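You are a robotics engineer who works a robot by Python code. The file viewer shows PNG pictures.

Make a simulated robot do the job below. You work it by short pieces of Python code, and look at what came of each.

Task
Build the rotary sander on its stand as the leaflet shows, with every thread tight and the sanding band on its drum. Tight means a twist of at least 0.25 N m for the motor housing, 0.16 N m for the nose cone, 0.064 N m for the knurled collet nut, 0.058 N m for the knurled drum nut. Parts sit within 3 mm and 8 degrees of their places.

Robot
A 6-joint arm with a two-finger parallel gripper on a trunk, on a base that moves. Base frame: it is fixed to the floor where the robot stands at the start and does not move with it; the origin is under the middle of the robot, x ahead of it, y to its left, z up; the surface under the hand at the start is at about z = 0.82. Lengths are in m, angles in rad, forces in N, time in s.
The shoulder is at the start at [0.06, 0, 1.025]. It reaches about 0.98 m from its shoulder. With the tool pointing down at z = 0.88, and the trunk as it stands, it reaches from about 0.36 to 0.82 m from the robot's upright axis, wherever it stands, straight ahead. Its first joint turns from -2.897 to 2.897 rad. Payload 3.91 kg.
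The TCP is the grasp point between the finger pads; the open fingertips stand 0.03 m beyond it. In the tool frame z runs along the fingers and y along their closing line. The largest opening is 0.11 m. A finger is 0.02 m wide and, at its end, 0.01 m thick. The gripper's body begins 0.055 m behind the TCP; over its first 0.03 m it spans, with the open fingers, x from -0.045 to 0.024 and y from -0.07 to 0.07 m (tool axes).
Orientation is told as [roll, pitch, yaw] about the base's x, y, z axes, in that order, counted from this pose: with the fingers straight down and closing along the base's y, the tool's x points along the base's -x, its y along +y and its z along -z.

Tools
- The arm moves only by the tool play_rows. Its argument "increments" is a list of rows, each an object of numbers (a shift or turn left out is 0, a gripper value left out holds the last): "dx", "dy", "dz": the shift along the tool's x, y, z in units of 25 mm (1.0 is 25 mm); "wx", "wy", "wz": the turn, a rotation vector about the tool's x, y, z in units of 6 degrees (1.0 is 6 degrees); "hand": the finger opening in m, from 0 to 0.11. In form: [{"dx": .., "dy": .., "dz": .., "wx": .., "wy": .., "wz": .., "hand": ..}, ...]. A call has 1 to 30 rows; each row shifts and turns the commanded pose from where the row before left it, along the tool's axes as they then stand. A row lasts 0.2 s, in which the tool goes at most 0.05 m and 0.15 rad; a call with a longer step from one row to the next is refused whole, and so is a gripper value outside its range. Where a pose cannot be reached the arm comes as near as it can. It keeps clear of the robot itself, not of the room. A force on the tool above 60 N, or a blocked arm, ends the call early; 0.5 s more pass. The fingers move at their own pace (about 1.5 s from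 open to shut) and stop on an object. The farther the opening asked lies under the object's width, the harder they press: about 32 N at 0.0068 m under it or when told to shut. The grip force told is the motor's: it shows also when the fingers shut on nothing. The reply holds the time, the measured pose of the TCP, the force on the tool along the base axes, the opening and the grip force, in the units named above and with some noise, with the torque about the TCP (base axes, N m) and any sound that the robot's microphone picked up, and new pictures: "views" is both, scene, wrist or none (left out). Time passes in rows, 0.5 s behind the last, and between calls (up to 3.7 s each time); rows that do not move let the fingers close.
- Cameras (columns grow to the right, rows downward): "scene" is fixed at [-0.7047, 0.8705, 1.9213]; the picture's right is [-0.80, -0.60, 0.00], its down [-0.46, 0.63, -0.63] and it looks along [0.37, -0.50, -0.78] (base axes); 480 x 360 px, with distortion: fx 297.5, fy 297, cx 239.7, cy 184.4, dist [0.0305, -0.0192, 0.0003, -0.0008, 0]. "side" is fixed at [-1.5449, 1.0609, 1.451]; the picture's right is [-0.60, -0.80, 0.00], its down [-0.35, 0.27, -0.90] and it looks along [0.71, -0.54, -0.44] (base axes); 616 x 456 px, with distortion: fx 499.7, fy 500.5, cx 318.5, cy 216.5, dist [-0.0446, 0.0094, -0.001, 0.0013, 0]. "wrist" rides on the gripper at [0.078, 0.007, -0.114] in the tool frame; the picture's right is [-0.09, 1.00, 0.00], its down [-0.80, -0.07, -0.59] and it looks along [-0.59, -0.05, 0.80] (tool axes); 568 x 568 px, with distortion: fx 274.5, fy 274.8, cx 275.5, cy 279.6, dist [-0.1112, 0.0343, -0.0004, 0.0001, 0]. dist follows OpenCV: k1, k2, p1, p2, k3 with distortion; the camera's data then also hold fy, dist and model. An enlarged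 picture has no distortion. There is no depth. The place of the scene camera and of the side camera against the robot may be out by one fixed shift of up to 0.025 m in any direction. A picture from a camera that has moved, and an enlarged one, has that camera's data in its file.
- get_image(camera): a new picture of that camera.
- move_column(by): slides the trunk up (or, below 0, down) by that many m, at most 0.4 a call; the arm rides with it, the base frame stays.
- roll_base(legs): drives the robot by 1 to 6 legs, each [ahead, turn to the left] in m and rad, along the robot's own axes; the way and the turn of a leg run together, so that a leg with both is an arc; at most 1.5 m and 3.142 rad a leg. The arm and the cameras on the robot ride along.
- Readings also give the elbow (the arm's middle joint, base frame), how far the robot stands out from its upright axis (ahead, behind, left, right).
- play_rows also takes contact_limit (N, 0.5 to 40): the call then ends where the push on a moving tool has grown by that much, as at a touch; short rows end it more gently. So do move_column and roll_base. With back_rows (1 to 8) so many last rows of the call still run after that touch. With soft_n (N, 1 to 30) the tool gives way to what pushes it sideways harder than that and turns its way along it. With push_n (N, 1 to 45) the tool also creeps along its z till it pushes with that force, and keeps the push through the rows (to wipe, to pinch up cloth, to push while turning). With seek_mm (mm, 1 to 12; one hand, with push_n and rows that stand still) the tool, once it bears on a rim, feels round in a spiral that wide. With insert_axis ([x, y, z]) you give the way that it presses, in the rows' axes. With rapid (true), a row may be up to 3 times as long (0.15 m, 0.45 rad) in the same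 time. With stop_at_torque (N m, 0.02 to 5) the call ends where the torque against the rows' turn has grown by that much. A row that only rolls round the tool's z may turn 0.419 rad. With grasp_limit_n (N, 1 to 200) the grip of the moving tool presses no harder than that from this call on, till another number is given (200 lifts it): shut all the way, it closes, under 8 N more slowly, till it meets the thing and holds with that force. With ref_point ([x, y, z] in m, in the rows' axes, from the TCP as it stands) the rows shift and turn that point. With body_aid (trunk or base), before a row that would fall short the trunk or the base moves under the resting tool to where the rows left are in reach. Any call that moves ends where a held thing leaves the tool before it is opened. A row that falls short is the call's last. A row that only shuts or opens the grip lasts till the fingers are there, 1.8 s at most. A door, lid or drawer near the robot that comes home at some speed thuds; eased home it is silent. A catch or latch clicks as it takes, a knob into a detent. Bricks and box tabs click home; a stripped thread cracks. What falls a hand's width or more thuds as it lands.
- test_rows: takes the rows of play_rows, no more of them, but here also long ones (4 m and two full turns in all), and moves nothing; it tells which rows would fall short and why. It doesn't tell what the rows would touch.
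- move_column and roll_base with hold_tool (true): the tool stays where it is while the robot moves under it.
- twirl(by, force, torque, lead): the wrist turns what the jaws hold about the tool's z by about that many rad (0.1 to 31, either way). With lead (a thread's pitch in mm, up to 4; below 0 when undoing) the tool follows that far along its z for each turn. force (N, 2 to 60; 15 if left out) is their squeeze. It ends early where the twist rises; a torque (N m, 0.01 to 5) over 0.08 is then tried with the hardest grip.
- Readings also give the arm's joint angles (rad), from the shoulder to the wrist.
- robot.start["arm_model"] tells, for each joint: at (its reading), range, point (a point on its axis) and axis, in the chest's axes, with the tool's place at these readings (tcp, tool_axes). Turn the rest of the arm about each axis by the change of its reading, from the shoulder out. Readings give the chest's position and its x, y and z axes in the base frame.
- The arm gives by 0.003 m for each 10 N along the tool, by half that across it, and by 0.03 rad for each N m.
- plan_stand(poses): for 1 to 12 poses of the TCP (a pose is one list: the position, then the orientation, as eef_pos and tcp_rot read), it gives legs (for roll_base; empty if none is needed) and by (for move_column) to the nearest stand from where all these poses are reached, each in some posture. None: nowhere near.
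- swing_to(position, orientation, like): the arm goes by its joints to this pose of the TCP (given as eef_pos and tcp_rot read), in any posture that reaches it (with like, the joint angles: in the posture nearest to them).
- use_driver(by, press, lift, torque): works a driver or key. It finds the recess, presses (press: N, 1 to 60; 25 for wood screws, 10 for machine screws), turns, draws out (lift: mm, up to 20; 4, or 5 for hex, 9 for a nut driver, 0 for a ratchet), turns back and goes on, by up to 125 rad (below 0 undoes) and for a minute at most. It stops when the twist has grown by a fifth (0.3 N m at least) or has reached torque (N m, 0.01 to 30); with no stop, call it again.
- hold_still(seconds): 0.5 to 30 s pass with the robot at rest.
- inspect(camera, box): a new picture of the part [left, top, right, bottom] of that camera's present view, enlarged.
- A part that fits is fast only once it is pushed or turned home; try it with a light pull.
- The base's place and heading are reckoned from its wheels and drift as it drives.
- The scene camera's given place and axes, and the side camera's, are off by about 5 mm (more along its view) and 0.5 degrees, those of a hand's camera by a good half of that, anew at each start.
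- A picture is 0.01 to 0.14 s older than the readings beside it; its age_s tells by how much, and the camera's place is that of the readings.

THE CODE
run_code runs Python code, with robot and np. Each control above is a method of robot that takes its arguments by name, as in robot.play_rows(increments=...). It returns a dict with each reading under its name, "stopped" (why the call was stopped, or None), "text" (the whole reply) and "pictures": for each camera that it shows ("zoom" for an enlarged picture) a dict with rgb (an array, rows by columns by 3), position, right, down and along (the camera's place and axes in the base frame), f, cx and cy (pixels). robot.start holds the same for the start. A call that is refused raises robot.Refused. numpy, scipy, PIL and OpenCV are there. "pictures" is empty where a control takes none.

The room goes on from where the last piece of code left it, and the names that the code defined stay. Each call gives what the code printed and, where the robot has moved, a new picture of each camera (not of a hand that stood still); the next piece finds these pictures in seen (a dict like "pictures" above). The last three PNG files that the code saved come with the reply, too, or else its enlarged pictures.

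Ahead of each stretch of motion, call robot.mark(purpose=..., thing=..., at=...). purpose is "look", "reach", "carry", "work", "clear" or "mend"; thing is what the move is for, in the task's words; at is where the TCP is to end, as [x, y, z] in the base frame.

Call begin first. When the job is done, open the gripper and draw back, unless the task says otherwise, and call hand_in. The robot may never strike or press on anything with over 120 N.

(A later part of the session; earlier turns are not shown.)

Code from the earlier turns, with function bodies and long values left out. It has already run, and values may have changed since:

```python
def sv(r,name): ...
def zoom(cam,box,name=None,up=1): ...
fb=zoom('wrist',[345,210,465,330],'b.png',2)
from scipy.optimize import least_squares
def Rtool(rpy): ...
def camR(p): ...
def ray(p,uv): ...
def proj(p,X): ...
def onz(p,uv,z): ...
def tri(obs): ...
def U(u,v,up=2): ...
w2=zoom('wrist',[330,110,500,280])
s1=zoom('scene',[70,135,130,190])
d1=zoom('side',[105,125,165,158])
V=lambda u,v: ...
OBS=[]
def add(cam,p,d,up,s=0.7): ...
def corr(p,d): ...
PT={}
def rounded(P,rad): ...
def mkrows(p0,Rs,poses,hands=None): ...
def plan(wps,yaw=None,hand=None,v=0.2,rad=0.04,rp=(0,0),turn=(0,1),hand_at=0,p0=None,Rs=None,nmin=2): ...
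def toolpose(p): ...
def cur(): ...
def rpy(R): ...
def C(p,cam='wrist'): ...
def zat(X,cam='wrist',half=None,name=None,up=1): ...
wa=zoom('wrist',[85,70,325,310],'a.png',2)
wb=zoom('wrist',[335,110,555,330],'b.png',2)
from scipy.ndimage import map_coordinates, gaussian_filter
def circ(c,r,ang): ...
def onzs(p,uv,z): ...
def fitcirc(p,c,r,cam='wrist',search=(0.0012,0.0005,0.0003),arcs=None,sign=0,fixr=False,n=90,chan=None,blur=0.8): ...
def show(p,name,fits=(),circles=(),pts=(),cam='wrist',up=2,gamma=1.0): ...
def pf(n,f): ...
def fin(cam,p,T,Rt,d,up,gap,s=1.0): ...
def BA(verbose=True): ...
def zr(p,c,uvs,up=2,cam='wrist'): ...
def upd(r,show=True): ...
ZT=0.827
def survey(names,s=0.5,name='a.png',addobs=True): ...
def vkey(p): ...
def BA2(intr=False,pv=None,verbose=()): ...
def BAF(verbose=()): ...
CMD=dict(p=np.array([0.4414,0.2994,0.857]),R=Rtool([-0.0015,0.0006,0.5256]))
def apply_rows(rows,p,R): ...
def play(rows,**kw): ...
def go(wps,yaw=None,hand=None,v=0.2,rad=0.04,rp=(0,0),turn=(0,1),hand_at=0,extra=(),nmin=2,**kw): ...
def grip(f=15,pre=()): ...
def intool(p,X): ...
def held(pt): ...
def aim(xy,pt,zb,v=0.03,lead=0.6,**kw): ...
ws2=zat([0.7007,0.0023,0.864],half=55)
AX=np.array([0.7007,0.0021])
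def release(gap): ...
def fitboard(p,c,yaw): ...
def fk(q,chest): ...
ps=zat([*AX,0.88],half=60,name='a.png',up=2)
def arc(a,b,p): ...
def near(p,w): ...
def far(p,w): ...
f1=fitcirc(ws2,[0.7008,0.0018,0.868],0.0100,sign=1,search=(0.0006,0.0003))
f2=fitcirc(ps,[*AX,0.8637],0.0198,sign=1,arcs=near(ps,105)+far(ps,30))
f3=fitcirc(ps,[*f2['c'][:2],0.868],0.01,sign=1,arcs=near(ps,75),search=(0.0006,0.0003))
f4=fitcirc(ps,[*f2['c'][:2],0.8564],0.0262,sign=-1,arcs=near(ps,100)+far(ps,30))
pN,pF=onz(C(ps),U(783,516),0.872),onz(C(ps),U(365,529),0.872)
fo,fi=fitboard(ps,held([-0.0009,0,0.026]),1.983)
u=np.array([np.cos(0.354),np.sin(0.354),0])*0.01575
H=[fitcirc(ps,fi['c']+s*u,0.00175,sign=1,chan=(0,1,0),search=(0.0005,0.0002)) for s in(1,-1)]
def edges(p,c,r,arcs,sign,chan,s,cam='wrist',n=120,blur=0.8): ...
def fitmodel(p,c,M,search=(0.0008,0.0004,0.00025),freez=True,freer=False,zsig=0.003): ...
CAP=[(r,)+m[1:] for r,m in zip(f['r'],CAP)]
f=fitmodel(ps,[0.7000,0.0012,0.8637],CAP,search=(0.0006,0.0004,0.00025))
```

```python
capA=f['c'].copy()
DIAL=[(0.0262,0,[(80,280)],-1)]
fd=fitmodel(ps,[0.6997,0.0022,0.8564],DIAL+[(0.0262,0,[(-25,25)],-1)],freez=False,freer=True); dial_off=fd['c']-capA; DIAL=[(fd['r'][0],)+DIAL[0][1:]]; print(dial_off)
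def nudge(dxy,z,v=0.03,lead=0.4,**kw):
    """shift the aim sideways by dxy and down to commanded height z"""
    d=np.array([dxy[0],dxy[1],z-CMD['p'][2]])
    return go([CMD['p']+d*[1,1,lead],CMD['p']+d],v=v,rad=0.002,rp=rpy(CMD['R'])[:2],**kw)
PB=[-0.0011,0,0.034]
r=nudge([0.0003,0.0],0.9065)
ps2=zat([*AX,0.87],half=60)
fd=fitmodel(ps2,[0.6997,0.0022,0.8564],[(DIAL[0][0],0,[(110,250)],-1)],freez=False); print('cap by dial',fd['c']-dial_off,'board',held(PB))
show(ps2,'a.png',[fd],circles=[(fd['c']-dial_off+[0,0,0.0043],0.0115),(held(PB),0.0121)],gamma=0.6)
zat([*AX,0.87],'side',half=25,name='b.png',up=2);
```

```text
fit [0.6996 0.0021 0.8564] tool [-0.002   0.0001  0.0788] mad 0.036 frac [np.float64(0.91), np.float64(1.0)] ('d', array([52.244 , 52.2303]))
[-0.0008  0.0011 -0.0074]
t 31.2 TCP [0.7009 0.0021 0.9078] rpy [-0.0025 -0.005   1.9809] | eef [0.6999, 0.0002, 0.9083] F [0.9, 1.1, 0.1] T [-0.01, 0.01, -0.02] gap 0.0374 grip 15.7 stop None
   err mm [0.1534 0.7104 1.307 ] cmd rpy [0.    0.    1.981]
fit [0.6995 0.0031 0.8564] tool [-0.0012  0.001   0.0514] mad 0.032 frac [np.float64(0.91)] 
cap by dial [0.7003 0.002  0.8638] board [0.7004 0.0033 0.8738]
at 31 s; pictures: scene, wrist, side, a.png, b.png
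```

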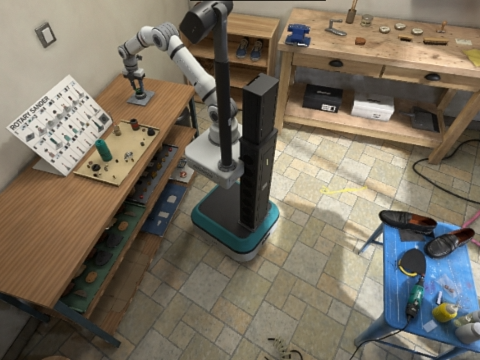

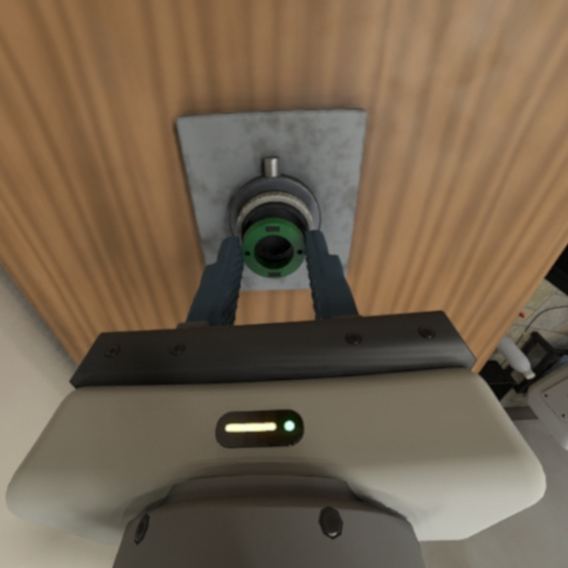

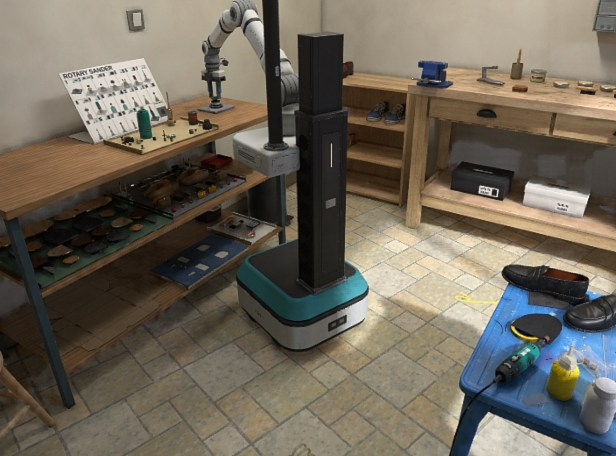

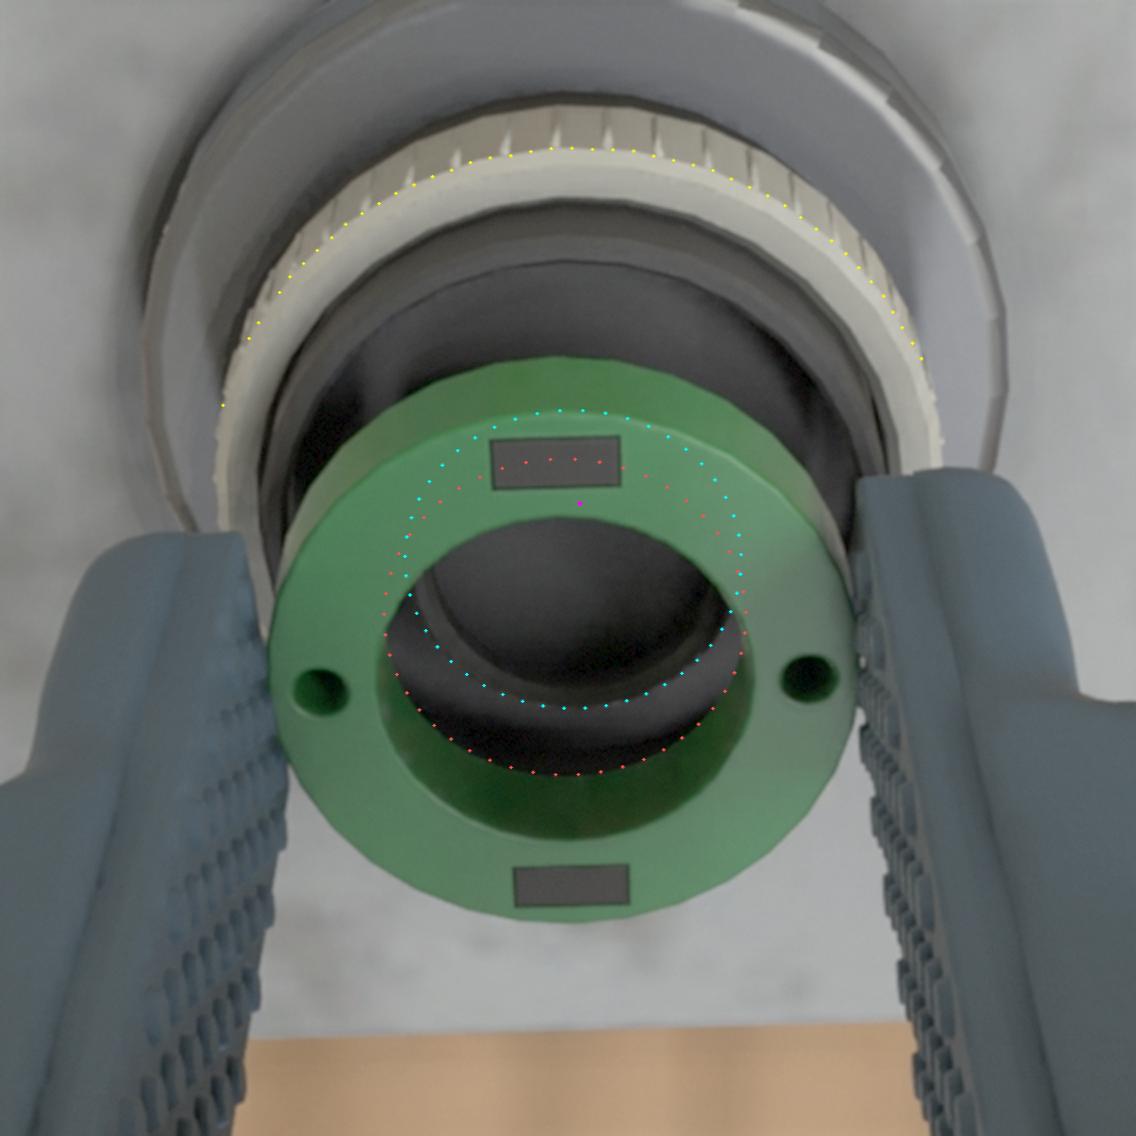

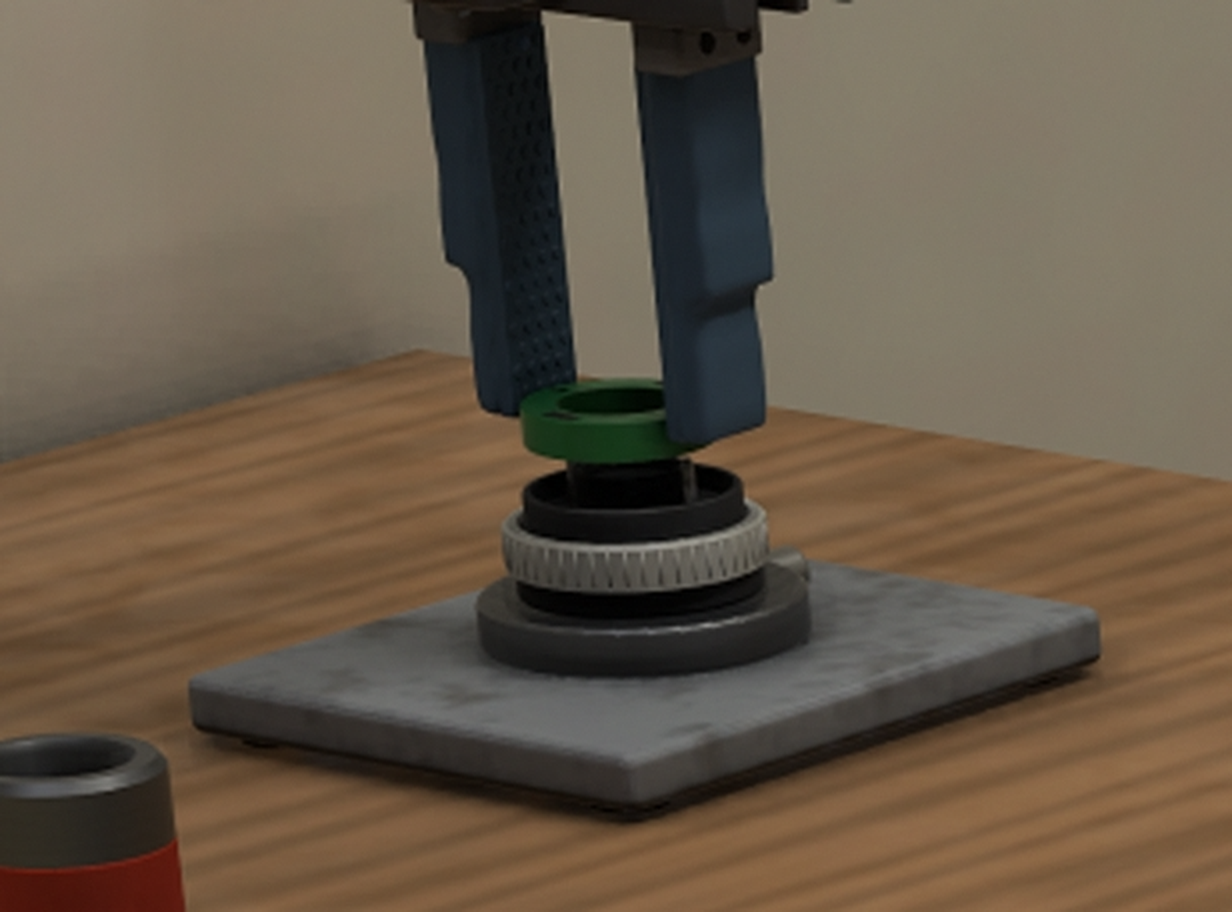

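```python
CAP2=[(CAP[0][0],0,[(110,250)],1),(0.01147,0.0043,[(-40,40)],-1)]
f=fitmodel(ps2,[0.7003,0.002,0.8637],CAP2,search=(0.0005,0.00025)); d=f['c']-held(PB); print(d)
r=nudge(d[:2],CMD['p'][2]-0.0005,nmin=2)
ps2=zat([*AX,0.87],half=60)
f=fitmodel(ps2,[0.7003,0.002,0.8637],CAP2,search=(0.0012,0.0005,0.00025)); d=f['c']-held(PB); print(d)
show(ps2,'a.png',[f],circles=[(held(PB),0.0121)],gamma=0.6);
```

```text
fit [0.7006 0.0011 0.866 ] tool [0.0011 0.0008 0.0418] mad 0.027 frac [np.float64(1.0), np.float64(0.33)] 
[ 0.0001 -0.0022 -0.0078]
t 31.8 TCP [ 0.702 -0.001  0.906] rpy [-0.003  -0.0052  1.9823] | eef [0.7008, -0.0022, 0.9064] F [-0.3, 0.9, 0.2] T [0.03, 0.01, 0.01] gap 0.0374 grip 16.5 stop None
   err mm [ 1.1366 -0.1432  0.0254] cmd rpy [0.    0.    1.981]
fit [0.7022 0.     0.8678] tool [-0.0006 -0.0005  0.0382] mad 0.060 frac [np.float64(1.0), np.float64(0.81)] 
[ 0.0006 -0.0002 -0.0042]
at 32 s; pictures: scene, wrist, side, a.png
```

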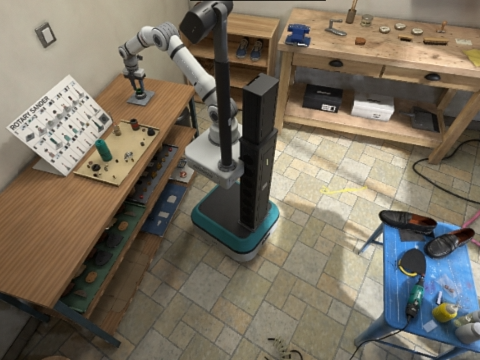

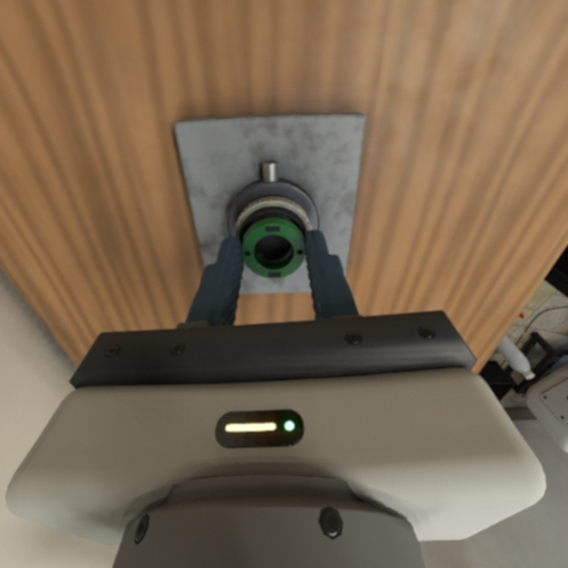

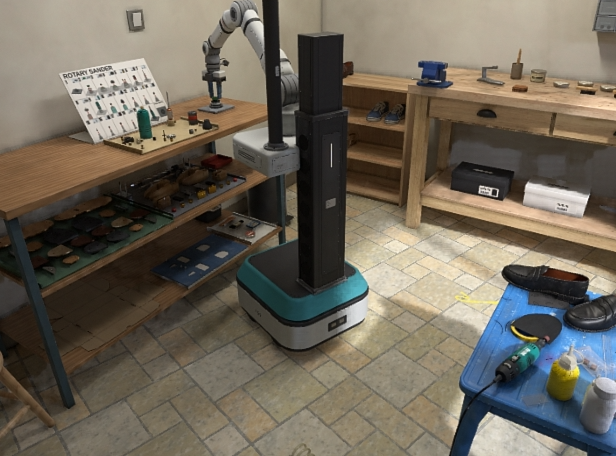

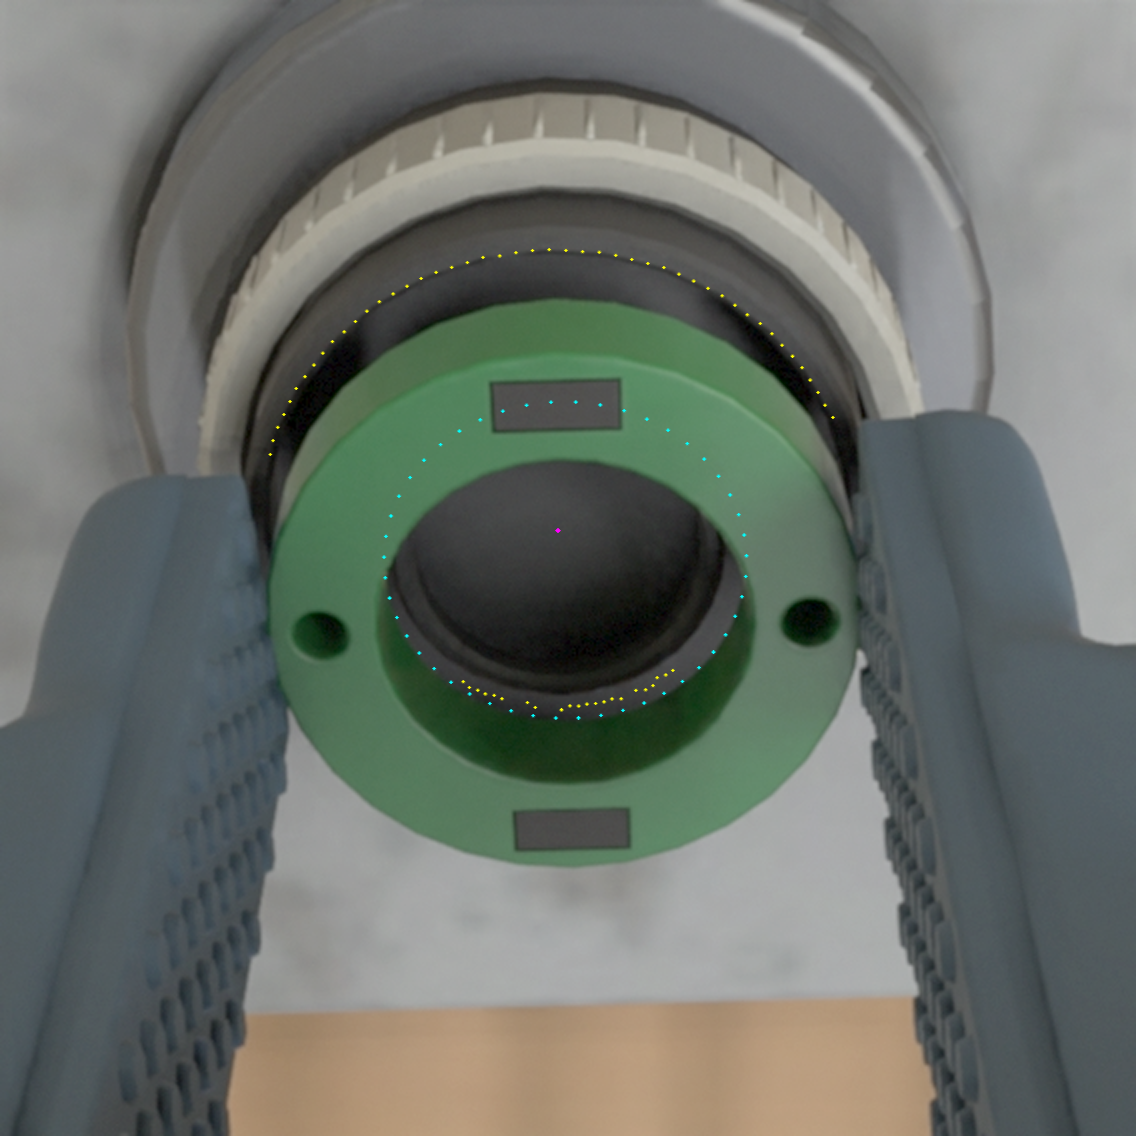

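```python
CAP2=[(CAP[0][0],0,[(110,250)],1),(0.01147,0.0043,[(-50,50)],1)]
f=fitmodel(ps2,[0.7009,0.0016,0.8637],CAP2,search=(0.001,0.0005,0.00025)); d=f['c']-held(PB); print(d)
f1=fitmodel(ps2,[0.7009,0.0016,0.8637],CAP2[:1],search=(0.001,0.0005,0.00025),freez=False); print(f1['c']-held(PB))
fd=fitmodel(ps2,f1['c']+dial_off,[(DIAL[0][0],0,[(110,250)],-1)],freez=False); print(fd['c']-dial_off-held(PB))
show(ps2,'a.png',[f,fd],gamma=0.5); zat([*AX,0.87],'side',half=20,name='b.png',up=2);
```

```text
fit [0.7017 0.0016 0.8637] tool [-0.0023 -0.0007  0.0424] mad 0.043 frac [np.float64(0.96), np.float64(1.0)] 
[ 0.0002  0.0014 -0.0084]
fit [0.7018 0.0016 0.8637] tool [-0.0023 -0.0007  0.0423] mad 0.041 frac [np.float64(0.96)] 
[ 0.0002  0.0014 -0.0083]
fit [0.701  0.0028 0.8563] tool [-0.0037 -0.0004  0.0497] mad 0.031 frac [np.float64(0.91)] 
[ 0.0002  0.0015 -0.0083]
at 32 s; pictures: a.png, b.png
```

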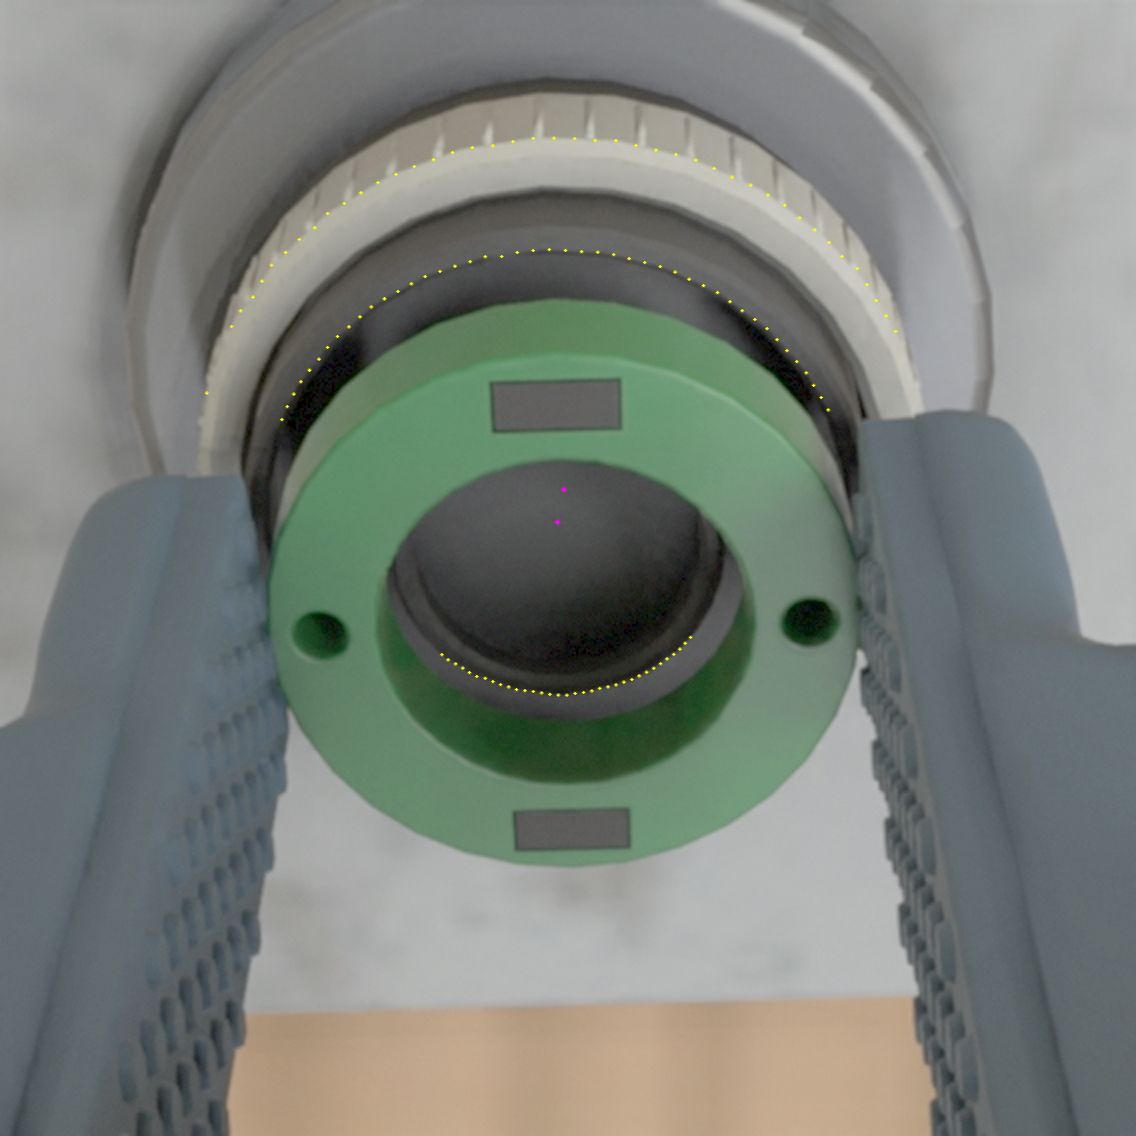

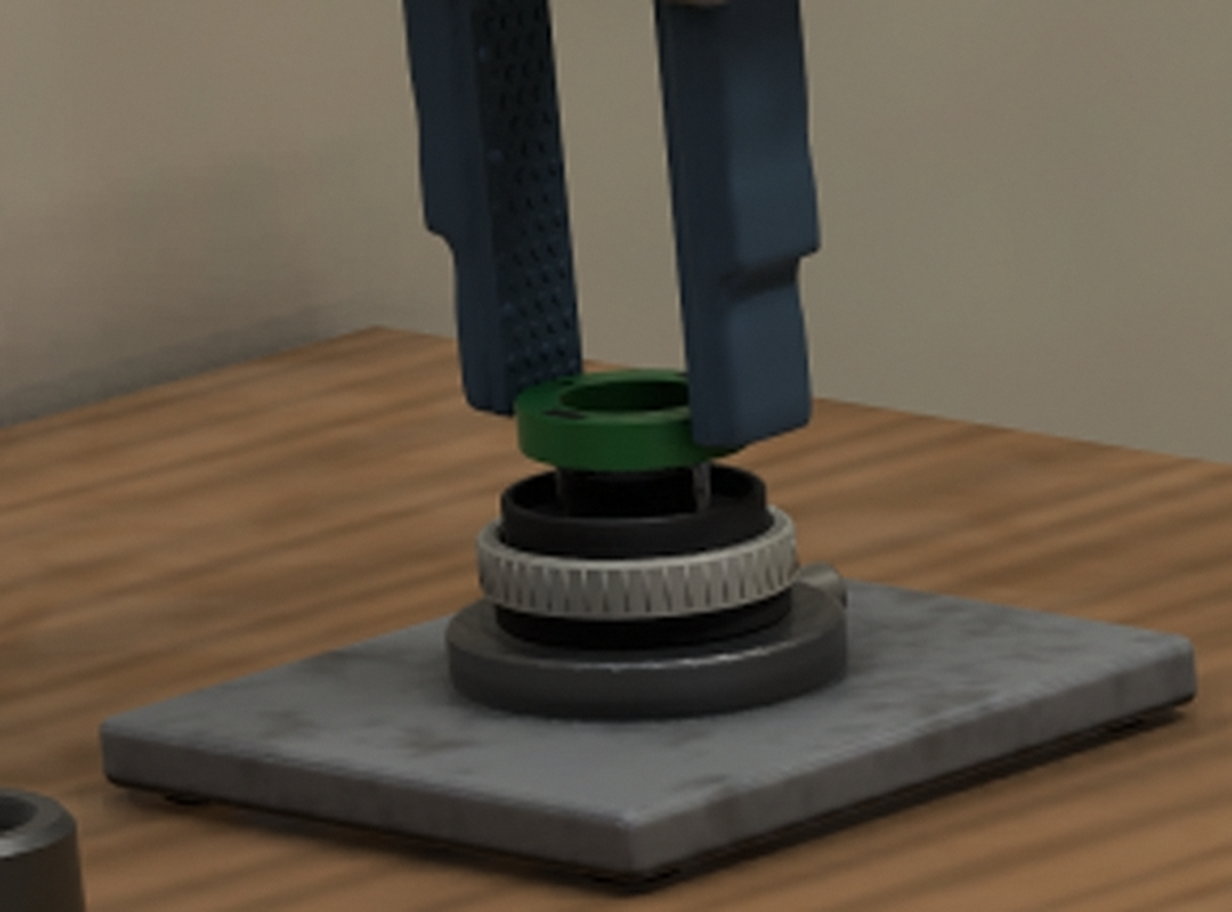

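```python
r=nudge([0.0002,0.0012],CMD['p'][2],nmin=3)
ps2=zat([*AX,0.87],half=60)
f=fitmodel(ps2,[0.701,0.0016,0.8637],CAP2[:1],search=(0.0012,0.0005,0.00025),freez=False); print(f['c']-held(PB))
fd=fitmodel(ps2,f['c']+dial_off,[(DIAL[0][0],0,[(110,250)],-1)],freez=False); print(fd['c']-dial_off-held(PB))
show(ps2,'a.png',[f,fd],gamma=0.5,up=1);
```

```text
t 32.8 TCP [0.7027 0.0002 0.9066] rpy [-0.0022 -0.0015  1.9819] | eef [0.7005, -0.0014, 0.9074] F [0.2, 0.4, 0.0] T [0.0, 0.02, -0.02] gap 0.0374 grip 15.5 stop None
   err mm [ 1.6616 -0.1508  0.6304] cmd rpy [0.    0.    1.981]
fit [0.7017 0.0016 0.8637] tool [-0.0017  0.0005  0.0429] mad 0.037 frac [np.float64(0.91)] 
[-0.0006  0.0003 -0.0089]
fit [0.7009 0.0028 0.8563] tool [-0.003   0.0008  0.0503] mad 0.038 frac [np.float64(0.91)] 
[-0.0006  0.0004 -0.0089]
at 33 s; pictures: scene, wrist, side, a.png
```

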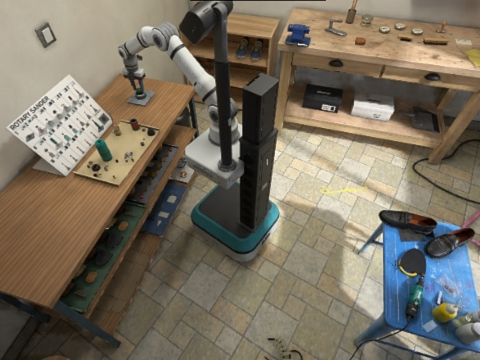

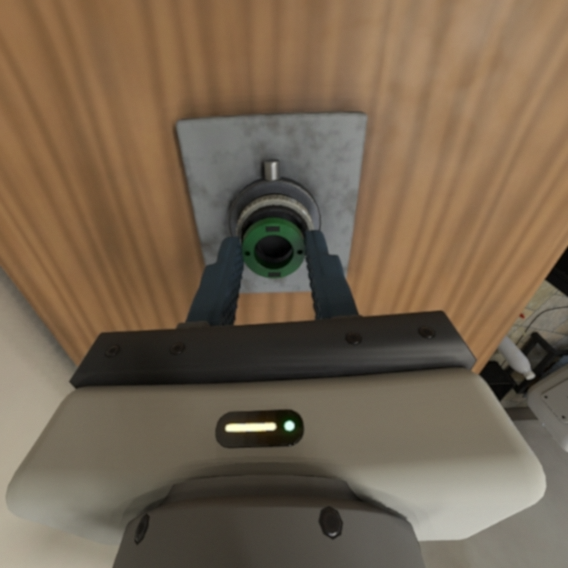

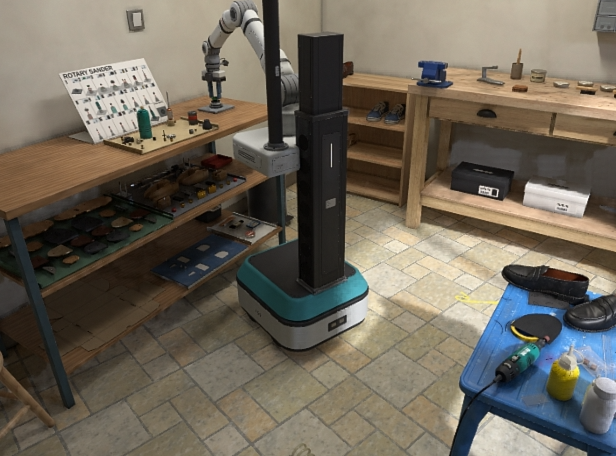

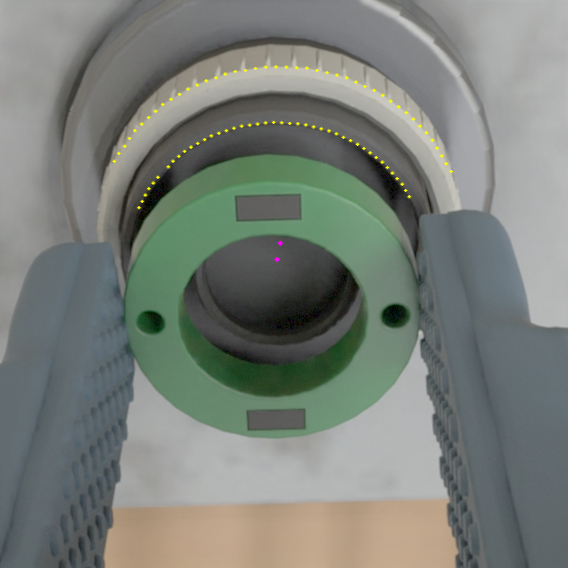

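```python
r=nudge([0.0,0.0001],0.8905,v=0.012,lead=0.1,contact_limit=4)
print(held(PB))
ps2=zat([*AX,0.865],half=60); show(ps2,'a.png',gamma=0.6,up=1); zat([*AX,0.87],'side',half=20,name='b.png',up=2);
```

```text
t 35.0 TCP [0.701  0.0001 0.895 ] rpy [-0.0024 -0.0023  1.982 ] | eef [0.701, -0.0009, 0.8948] F [-0.4, -0.6, 1.8] T [-0.02, 0.02, 0.02] gap 0.0374 grip 15.8 stop stopped in row 9: the force on the tool changed by as much as was asked; the commanded pose now lies on the row's line, as far along as the tool got
  >> stopped in row 9: the force on the tool changed by as much as was asked; the commanded pose now lies on the row's line, as far along as the tool got
   err mm [-0.0773 -0.3575  0.    ] cmd rpy [0.    0.    1.981]
[0.7006 0.0012 0.861 ]
at 35 s; pictures: scene, wrist, side, a.png, b.png
```

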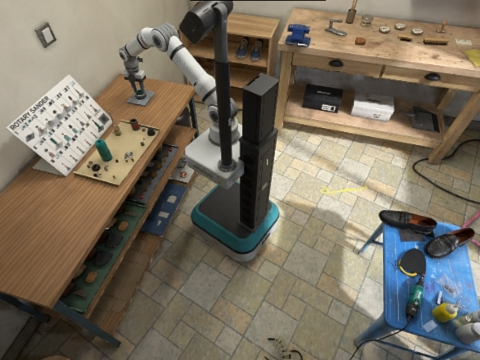

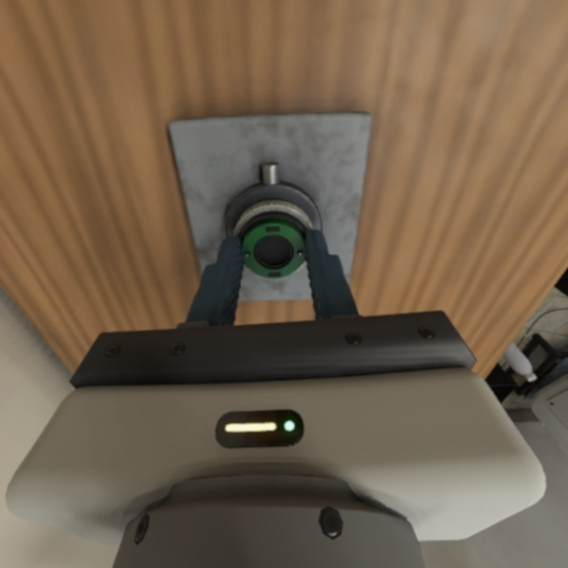

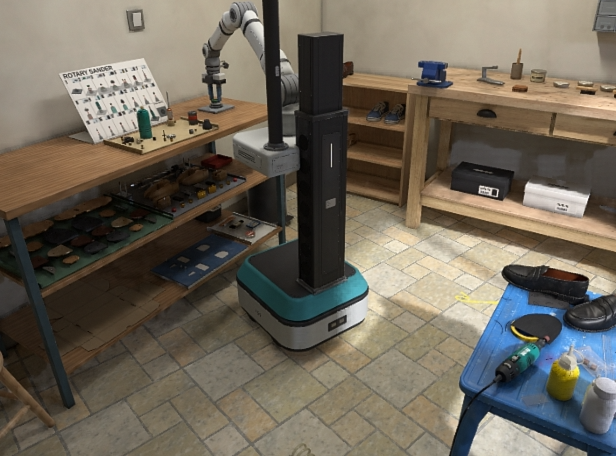

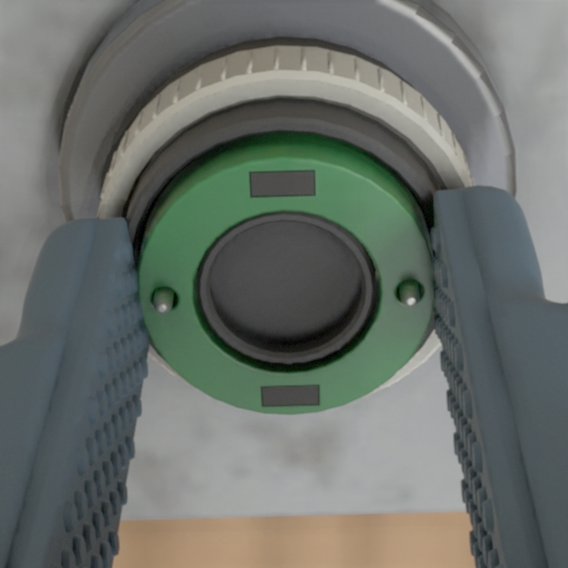

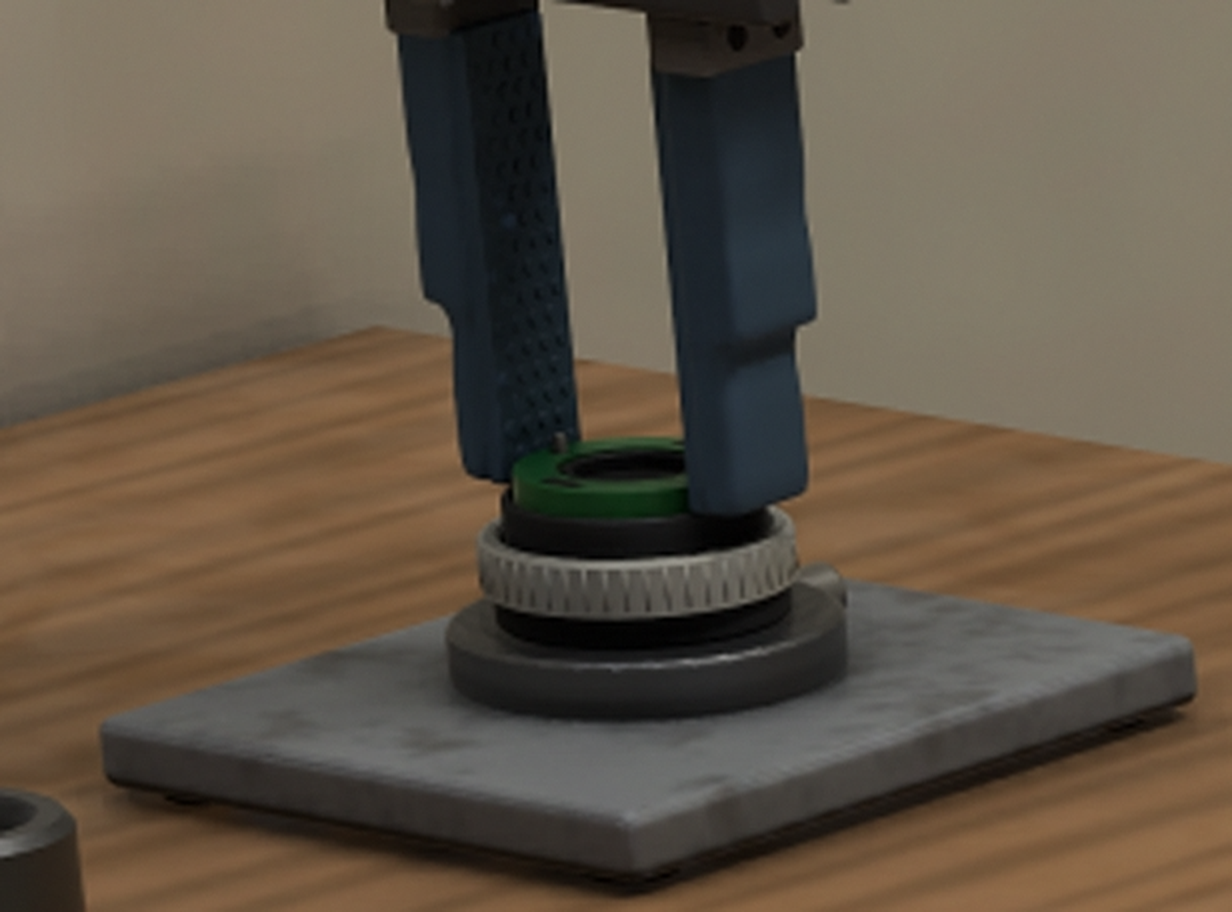

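```python
print('seat floor',zr(ws2,np.array([0.7008,0.0019,0.868]),[(470,708),(520,732),(565,738),(610,733),(660,710)]))
qa=C(wa); W1=[onz(qa,U(*uv),ZT) for uv in[(58,130),(165,510),(212,740)]]; print('wall R',W1)
q2=C(w2); W2=[onz(q2,U(*uv),ZT) for uv in[(1022,20),(985,940)]]; print('wall L',W2)
print('wall top', tri([(C(s1,'scene'),V(880,797)),(C(d1,'side'),U(755,625))]))
print('holder',onz(q2,U(765,785),0.841)); print('bear2',onz(C(s1,'scene'),V(445,445),0.833),onz(C(fb),U(841,420),0.833))
hb=tri([(C(w2),U(748,733)),(C(s1,'scene'),V(573,517)),(C(d1,'side'),U(549,396)),(C(wb),U(725,920))]); print('holder notch near',hb)
hb2=tri([(C(w2),U(786,842)),(C(s1,'scene'),V(469,505)),(C(wb),U(668,1040))]); print('holder notch far',hb2)
print('leaflet',tri([(C(s1,'scene'),V(52,672)),(C(w2),U(1088,992))]))
for k in PT: print(k,PT[k])
```

```text
seat floor (array([0.8681, 0.0079]), array([-0.01,  0.01, -0.02,  0.02,  0.  ]))
wall R [array([0.4146, 0.1555, 0.827 ]), array([0.4634, 0.1734, 0.827 ]), array([0.504 , 0.1848, 0.827 ])]
wall L [array([0.2897, 0.5314, 0.827 ]), array([0.4941, 0.6008, 0.827 ])]
wall top (array([0.2673, 0.5277, 0.8404]), [np.float64(0.1), np.float64(0.1)])
holder [0.4369 0.5216 0.841 ]
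bear2 [0.4885 0.515  0.833 ] [0.4877 0.5165 0.833 ]
holder notch near (array([0.4231, 0.5132, 0.8421]), [np.float64(0.3), np.float64(0.5), np.float64(0.2), np.float64(0.3)])
holder notch far (array([0.4514, 0.5292, 0.843 ]), [np.float64(0.4), np.float64(0.2), np.float64(0.3)])
leaflet (array([0.5148, 0.6364, 0.8241]), [np.float64(0.2), np.float64(0.2)])
arm [0.5486 0.298  0.9755]
band [0.3988 0.5528 0.8394]
bear1 [0.463  0.196  0.8327]
bh1 [0.4944 0.3407 0.8352]
bh2 [0.5257 0.3425 0.8354]
board [0.51   0.3417 0.8347]
brush1 [0.3333 0.3836 0.8423]
brush2 [0.4707 0.5377 0.8426]
cnut [0.382  0.2772 0.8437]
collet [0.3207 0.5073 0.841 ]
dial [0.4412 0.2992 0.8348]
drum [0.3922 0.4324 0.8395]
fan [0.3829 0.3657 0.8365]
housing [0.4508 0.4453 0.9401]
mandrel [0.3549 0.4013 0.8736]
nose [0.4109 0.1902 0.8639]
pegA [0.4093 0.4786 0.8366]
pegB [0.3921 0.5311 0.8366]
pegS [0.4077 0.246  0.8351]
spindle [0.3885 0.4999 0.8476]
stator [0.51   0.2102 0.8815]
boss [0.7004 0.0022 0.8683]
pinF [0.7158 0.0073 0.871 ]
pinN [ 0.6861 -0.0037  0.871 ]
washer [0.5801 0.3035 0.8274]
dnut [0.588  0.2672 0.8376]
at 35 s; pictures: none, as the robot has not moved
```

```python
PT['holder']=np.array([0.4372,0.5212,0.8425]); PT['bear2']=np.array([0.4880,0.5160,0.8328])
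# obstacle cylinders: name -> list of (radius, top z)
OB=dict(arm=[(0.003,0.976),(0.0125,0.918)],armholder=[(0.016,0.85)],band=[(0.0075,0.8395)],bear1=[(0.0096,0.833)],bear2=[(0.0096,0.833)],brush1=[(0.0055,0.8425)],brush2=[(0.0055,0.8425)],cnut=[(0.0087,0.844)],collet=[(0.0035,0.841),(0.007,0.83)],
 drum=[(0.0062,0.84)],fan=[(0.0175,0.8365)],housing=[(0.026,0.941)],mandrel=[(0.002,0.874),(0.007,0.852)],nose=[(0.021,0.842),(0.016,0.853),(0.012,0.864)],pegA=[(0.0056,0.837)],pegB=[(0.0056,0.837)],pegS=[(0.004,0.8355)],spindle=[(0.007,0.848)],stator=[(0.019,0.882)],dnut=[(0.007,0.838)],holder=[(0.019,0.843)],washer=[(0.006,0.8285)])
PT['armholder']=PT['arm'].copy()
def obspts(skip):
    P=[];N=[]
    for n,L in OB.items():
        if n in skip: continue
        for r_,zt in L: c=circ([PT[n][0],PT[n][1],zt],r_,np.linspace(0,6.283,36)); P.append(c); N+=[n]*36
    for a,b,n in[((0.4146,0.1560),(0.56,0.2055),'wallR'),((0.27,0.5247),(0.50,0.6028),'wallL')]:
        t=np.linspace(0,1,200)[:,None]; P.append(np.c_[np.array(a)*(1-t)+np.array(b)*t,np.full(200,0.8405)]); N+=[n]*200
    return np.vstack(P),np.array(N)
def clear(xy,ztip,gap,yaw,skip):
    P,N=obspts(skip); R=Rtool([0,0,yaw]); d=(P-[xy[0],xy[1],0])@R; x,y=d[:,0],d[:,1]; h=P[:,2]-ztip; g=gap/2; best=(1,'')
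    for x0,x1,y0,y1,hb,ab in[(-.01,.01,g,g+.0104,0,1),(-.011,.011,g,g+.0155,.026,1),(-.028,.028,-.075,.075,.083,0),(-.046,0,-.018,.018,.085,0),(0.03,0.097,-.012,.025,.126,0)]:
        yy=abs(y) if ab else y; dd=np.hypot(np.maximum(0,np.maximum(x0-x,x-x1)),np.maximum(0,np.maximum(y0-yy,yy-y1))); dd=np.hypot(dd,np.maximum(0,hb-h))
        i=dd.argmin(); best=min(best,(dd[i],N[i]))
    return best
def scan(n,ztip,gap,skip=()):
    print(n,' '.join('%d:%.0f%s'%(y,1000*c[0],c[1][:5]) for y in range(-60,181,15) for c in[clear(PT[n],ztip,gap,np.radians(y),(n,)+tuple(skip))]))
scan('bear1',0.830,0.027); scan('holder',0.833,0.047); scan('brush1',0.836,0.018); scan('brush2',0.836,0.018,['holder']); scan('stator',0.86,0.05,['bear1'])
```

```text
bear1 -60:0stato -45:0stato -30:0wallR -15:0wallR 0:0wallR 15:0wallR 30:0wallR 45:0wallR 60:0wallR 75:1wallR 90:0stato 105:1stato 120:0stato 135:0stato 150:0wallR 165:0wallR 180:0wallR
holder -60:0brush -45:0brush -30:0housi -15:0housi 0:0housi 15:0housi 30:0housi 45:0housi 60:5housi 75:7pegB 90:1brush 105:0brush 120:0brush 135:0brush 150:0housi 165:0housi 180:0housi
brush1 -60:1mandr -45:1mandr -30:0mandr -15:0mandr 0:5mandr 15:8mandr 30:11mandr 45:12mandr 60:9mandr 75:6mandr 90:1mandr 105:0mandr 120:1mandr 135:1mandr 150:0mandr 165:0mandr 180:5mandr
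brush2 -60:9bear2 -45:0housi -30:0housi -15:0housi 0:0housi 15:0housi 30:3bear2 45:3bear2 60:3bear2 75:3bear2 90:4bear2 105:7bear2 120:9bear2 135:0housi 150:0housi 165:0housi 180:0housi
stator -60:20wallR -45:13arm -30:17arm -15:17arm 0:14arm 15:20wallR 30:20wallR 45:19wallR 60:19wallR 75:19wallR 90:19wallR 105:21wallR 120:20wallR 135:13arm 150:17arm 165:17arm 180:14arm
at 35 s; pictures: none, as the robot has not moved
```

```python
def scan(n,ztip,gap,skip=(),ys=range(-60,181,15)):
    print(n,' '.join('%d:%.0f%s'%(y,1000*c[0],c[1][:6]) for y in ys for c in[clear(PT[n],ztip,gap,np.radians(y),(n,)+tuple(skip))]))
scan('bear2',0.830,0.028,ys=range(-90,271,10)); scan('holder',0.833,0.047,['bear2'],ys=range(50,110,5)); scan('bear1',0.830,0.027,['stator'])
f=fitcirc(fb,PT['bear2'],0.0072,sign=-1,chan=(1,-.5,-.5),arcs=[(20,200)]); pf('bear2 red',f)
```

```text
bear2 -90:5housin -80:6holder -70:0housin -60:0housin -50:0housin -40:0housin -30:0housin -20:0housin -10:0housin 0:0housin 10:0brush2 20:0brush2 30:0brush2 40:0brush2 50:0brush2 60:0brush2 70:0brush2 80:3brush2 90:6brush2 100:6holder 110:0housin 120:0housin 130:0housin 140:0housin 150:0housin 160:0housin 170:0housin 180:0housin 190:0brush2 200:0brush2 210:0brush2 220:0brush2 230:0brush2 240:0brush2 250:0brush2 260:3brush2 270:5housin
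holder 50:0housin 55:0housin 60:5housin 65:6pegB 70:6pegB 75:7pegB 80:7brush2 85:4brush2 90:1brush2 95:0brush2 100:0brush2 105:0brush2
bear1 -60:6nose -45:3wallR -30:0wallR -15:0wallR 0:0wallR 15:0wallR 30:0wallR 45:0wallR 60:0wallR 75:1wallR 90:5wallR 105:7nose 120:6nose 135:3wallR 150:0wallR 165:0wallR 180:0wallR
bear2 red [0.4889 0.5153 0.8328] d 14.73 mad 0.013 frac 0.84
at 35 s; pictures: none, as the robot has not moved
```

```python
robot.mark(purpose='clear',thing='green circuit board',at=[0.701,0.0,0.93])
release(0.044)
robot.mark(purpose='reach',thing='rear bearing',at=[0.4885,0.5157,0.8602])
r=go([[CMD['p'][0],CMD['p'][1],0.97],[0.59,0.22,1.035],[0.4885,0.5157,1.025],[0.4885,0.5157,0.877]],yaw=np.radians(95),hand=0.028,hand_at=0.12,v=0.25,turn=(0.1,0.7),extra=[{}])
RED=(1,-.5,-.5)
p=zat(PT['bear2'],name='a.png',up=2); f=fitcirc(p,PT['bear2'],0.0072,sign=-1,chan=RED,search=(0.002,0.0006,0.0003)); pf('bear2',f); print(intool(p,f['c'])); show(p,'a.png',[f]);
```

```text
t 35.6 TCP [0.7011 0.0001 0.8946] rpy [-0.0017 -0.0025  1.982 ] | eef [0.7012, -0.0009, 0.8943] F [0.1, -0.5, -0.3] T [0.02, 0.02, -0.01] gap 0.0446 grip 0.0 stop None
  >> mean force: [0.17, 0.07, 0.37]
   err mm [ 0.0506 -0.3691 -0.3919] cmd rpy [0.    0.    1.981]
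t 40.3 TCP [0.4904 0.5161 0.8769] rpy [-0.0046 -0.      1.6582] | eef [0.4888, 0.515, 0.8761] F [-0.1, -0.4, -0.6] T [0.01, -0.03, 0.03] gap 0.0279 grip 0.0 stop None
   err mm [ 1.8649  0.4488 -0.067 ] cmd rpy [0.     0.     1.6581]
bear2 [0.4898 0.5146 0.8328] d 14.70 mad 0.009 frac 1.00
[0.0015 0.0009 0.0441]
at 40 s; pictures: scene, wrist, side, a.png
```

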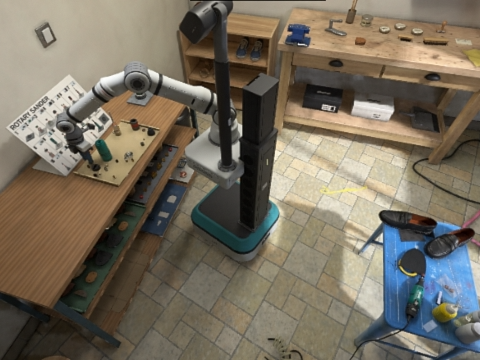

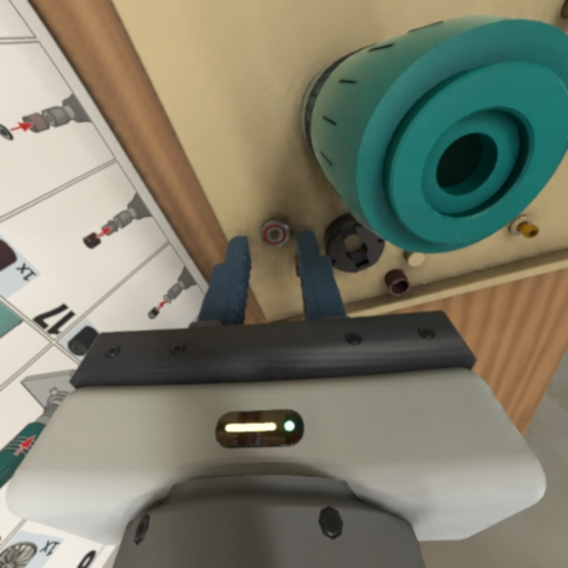

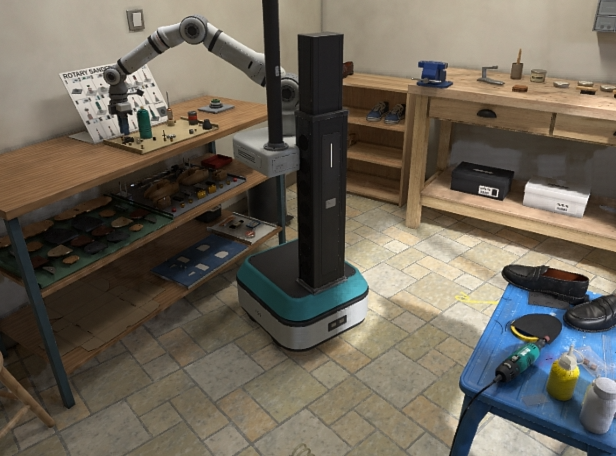

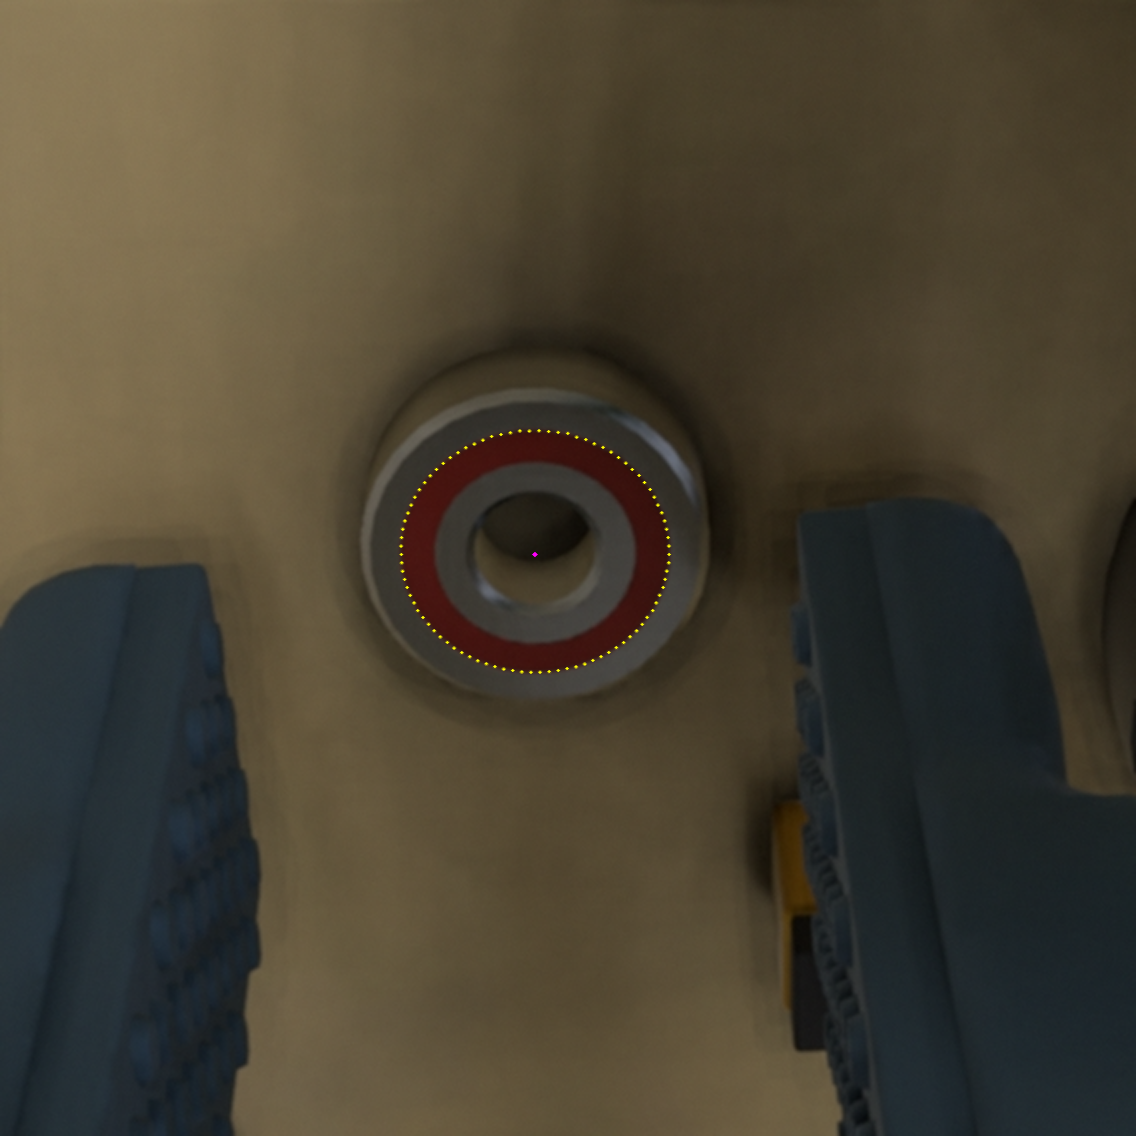

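```python
OBS.append(('wrist',p,'bear2',f['uv'],0.5)); OBS.append(('wrist',fb,'bear2',fitcirc(fb,PT['bear2'],0.0072,sign=-1,chan=RED,arcs=[(20,200)])['uv'],1.0)); add('scene',s1,dict(),2.5)
fbear=f
ph=zoom('wrist',[310,195,430,315]); show(ph,'a.png',gamma=0.5)
pho=zoom('wrist',[355,45,567,257]); show(pho,'b.png',gamma=0.7)
zat([*AX,0.87],'scene',half=18,name='c.png',up=2);
```

```text
at 40 s; pictures: a.png, b.png, c.png
```

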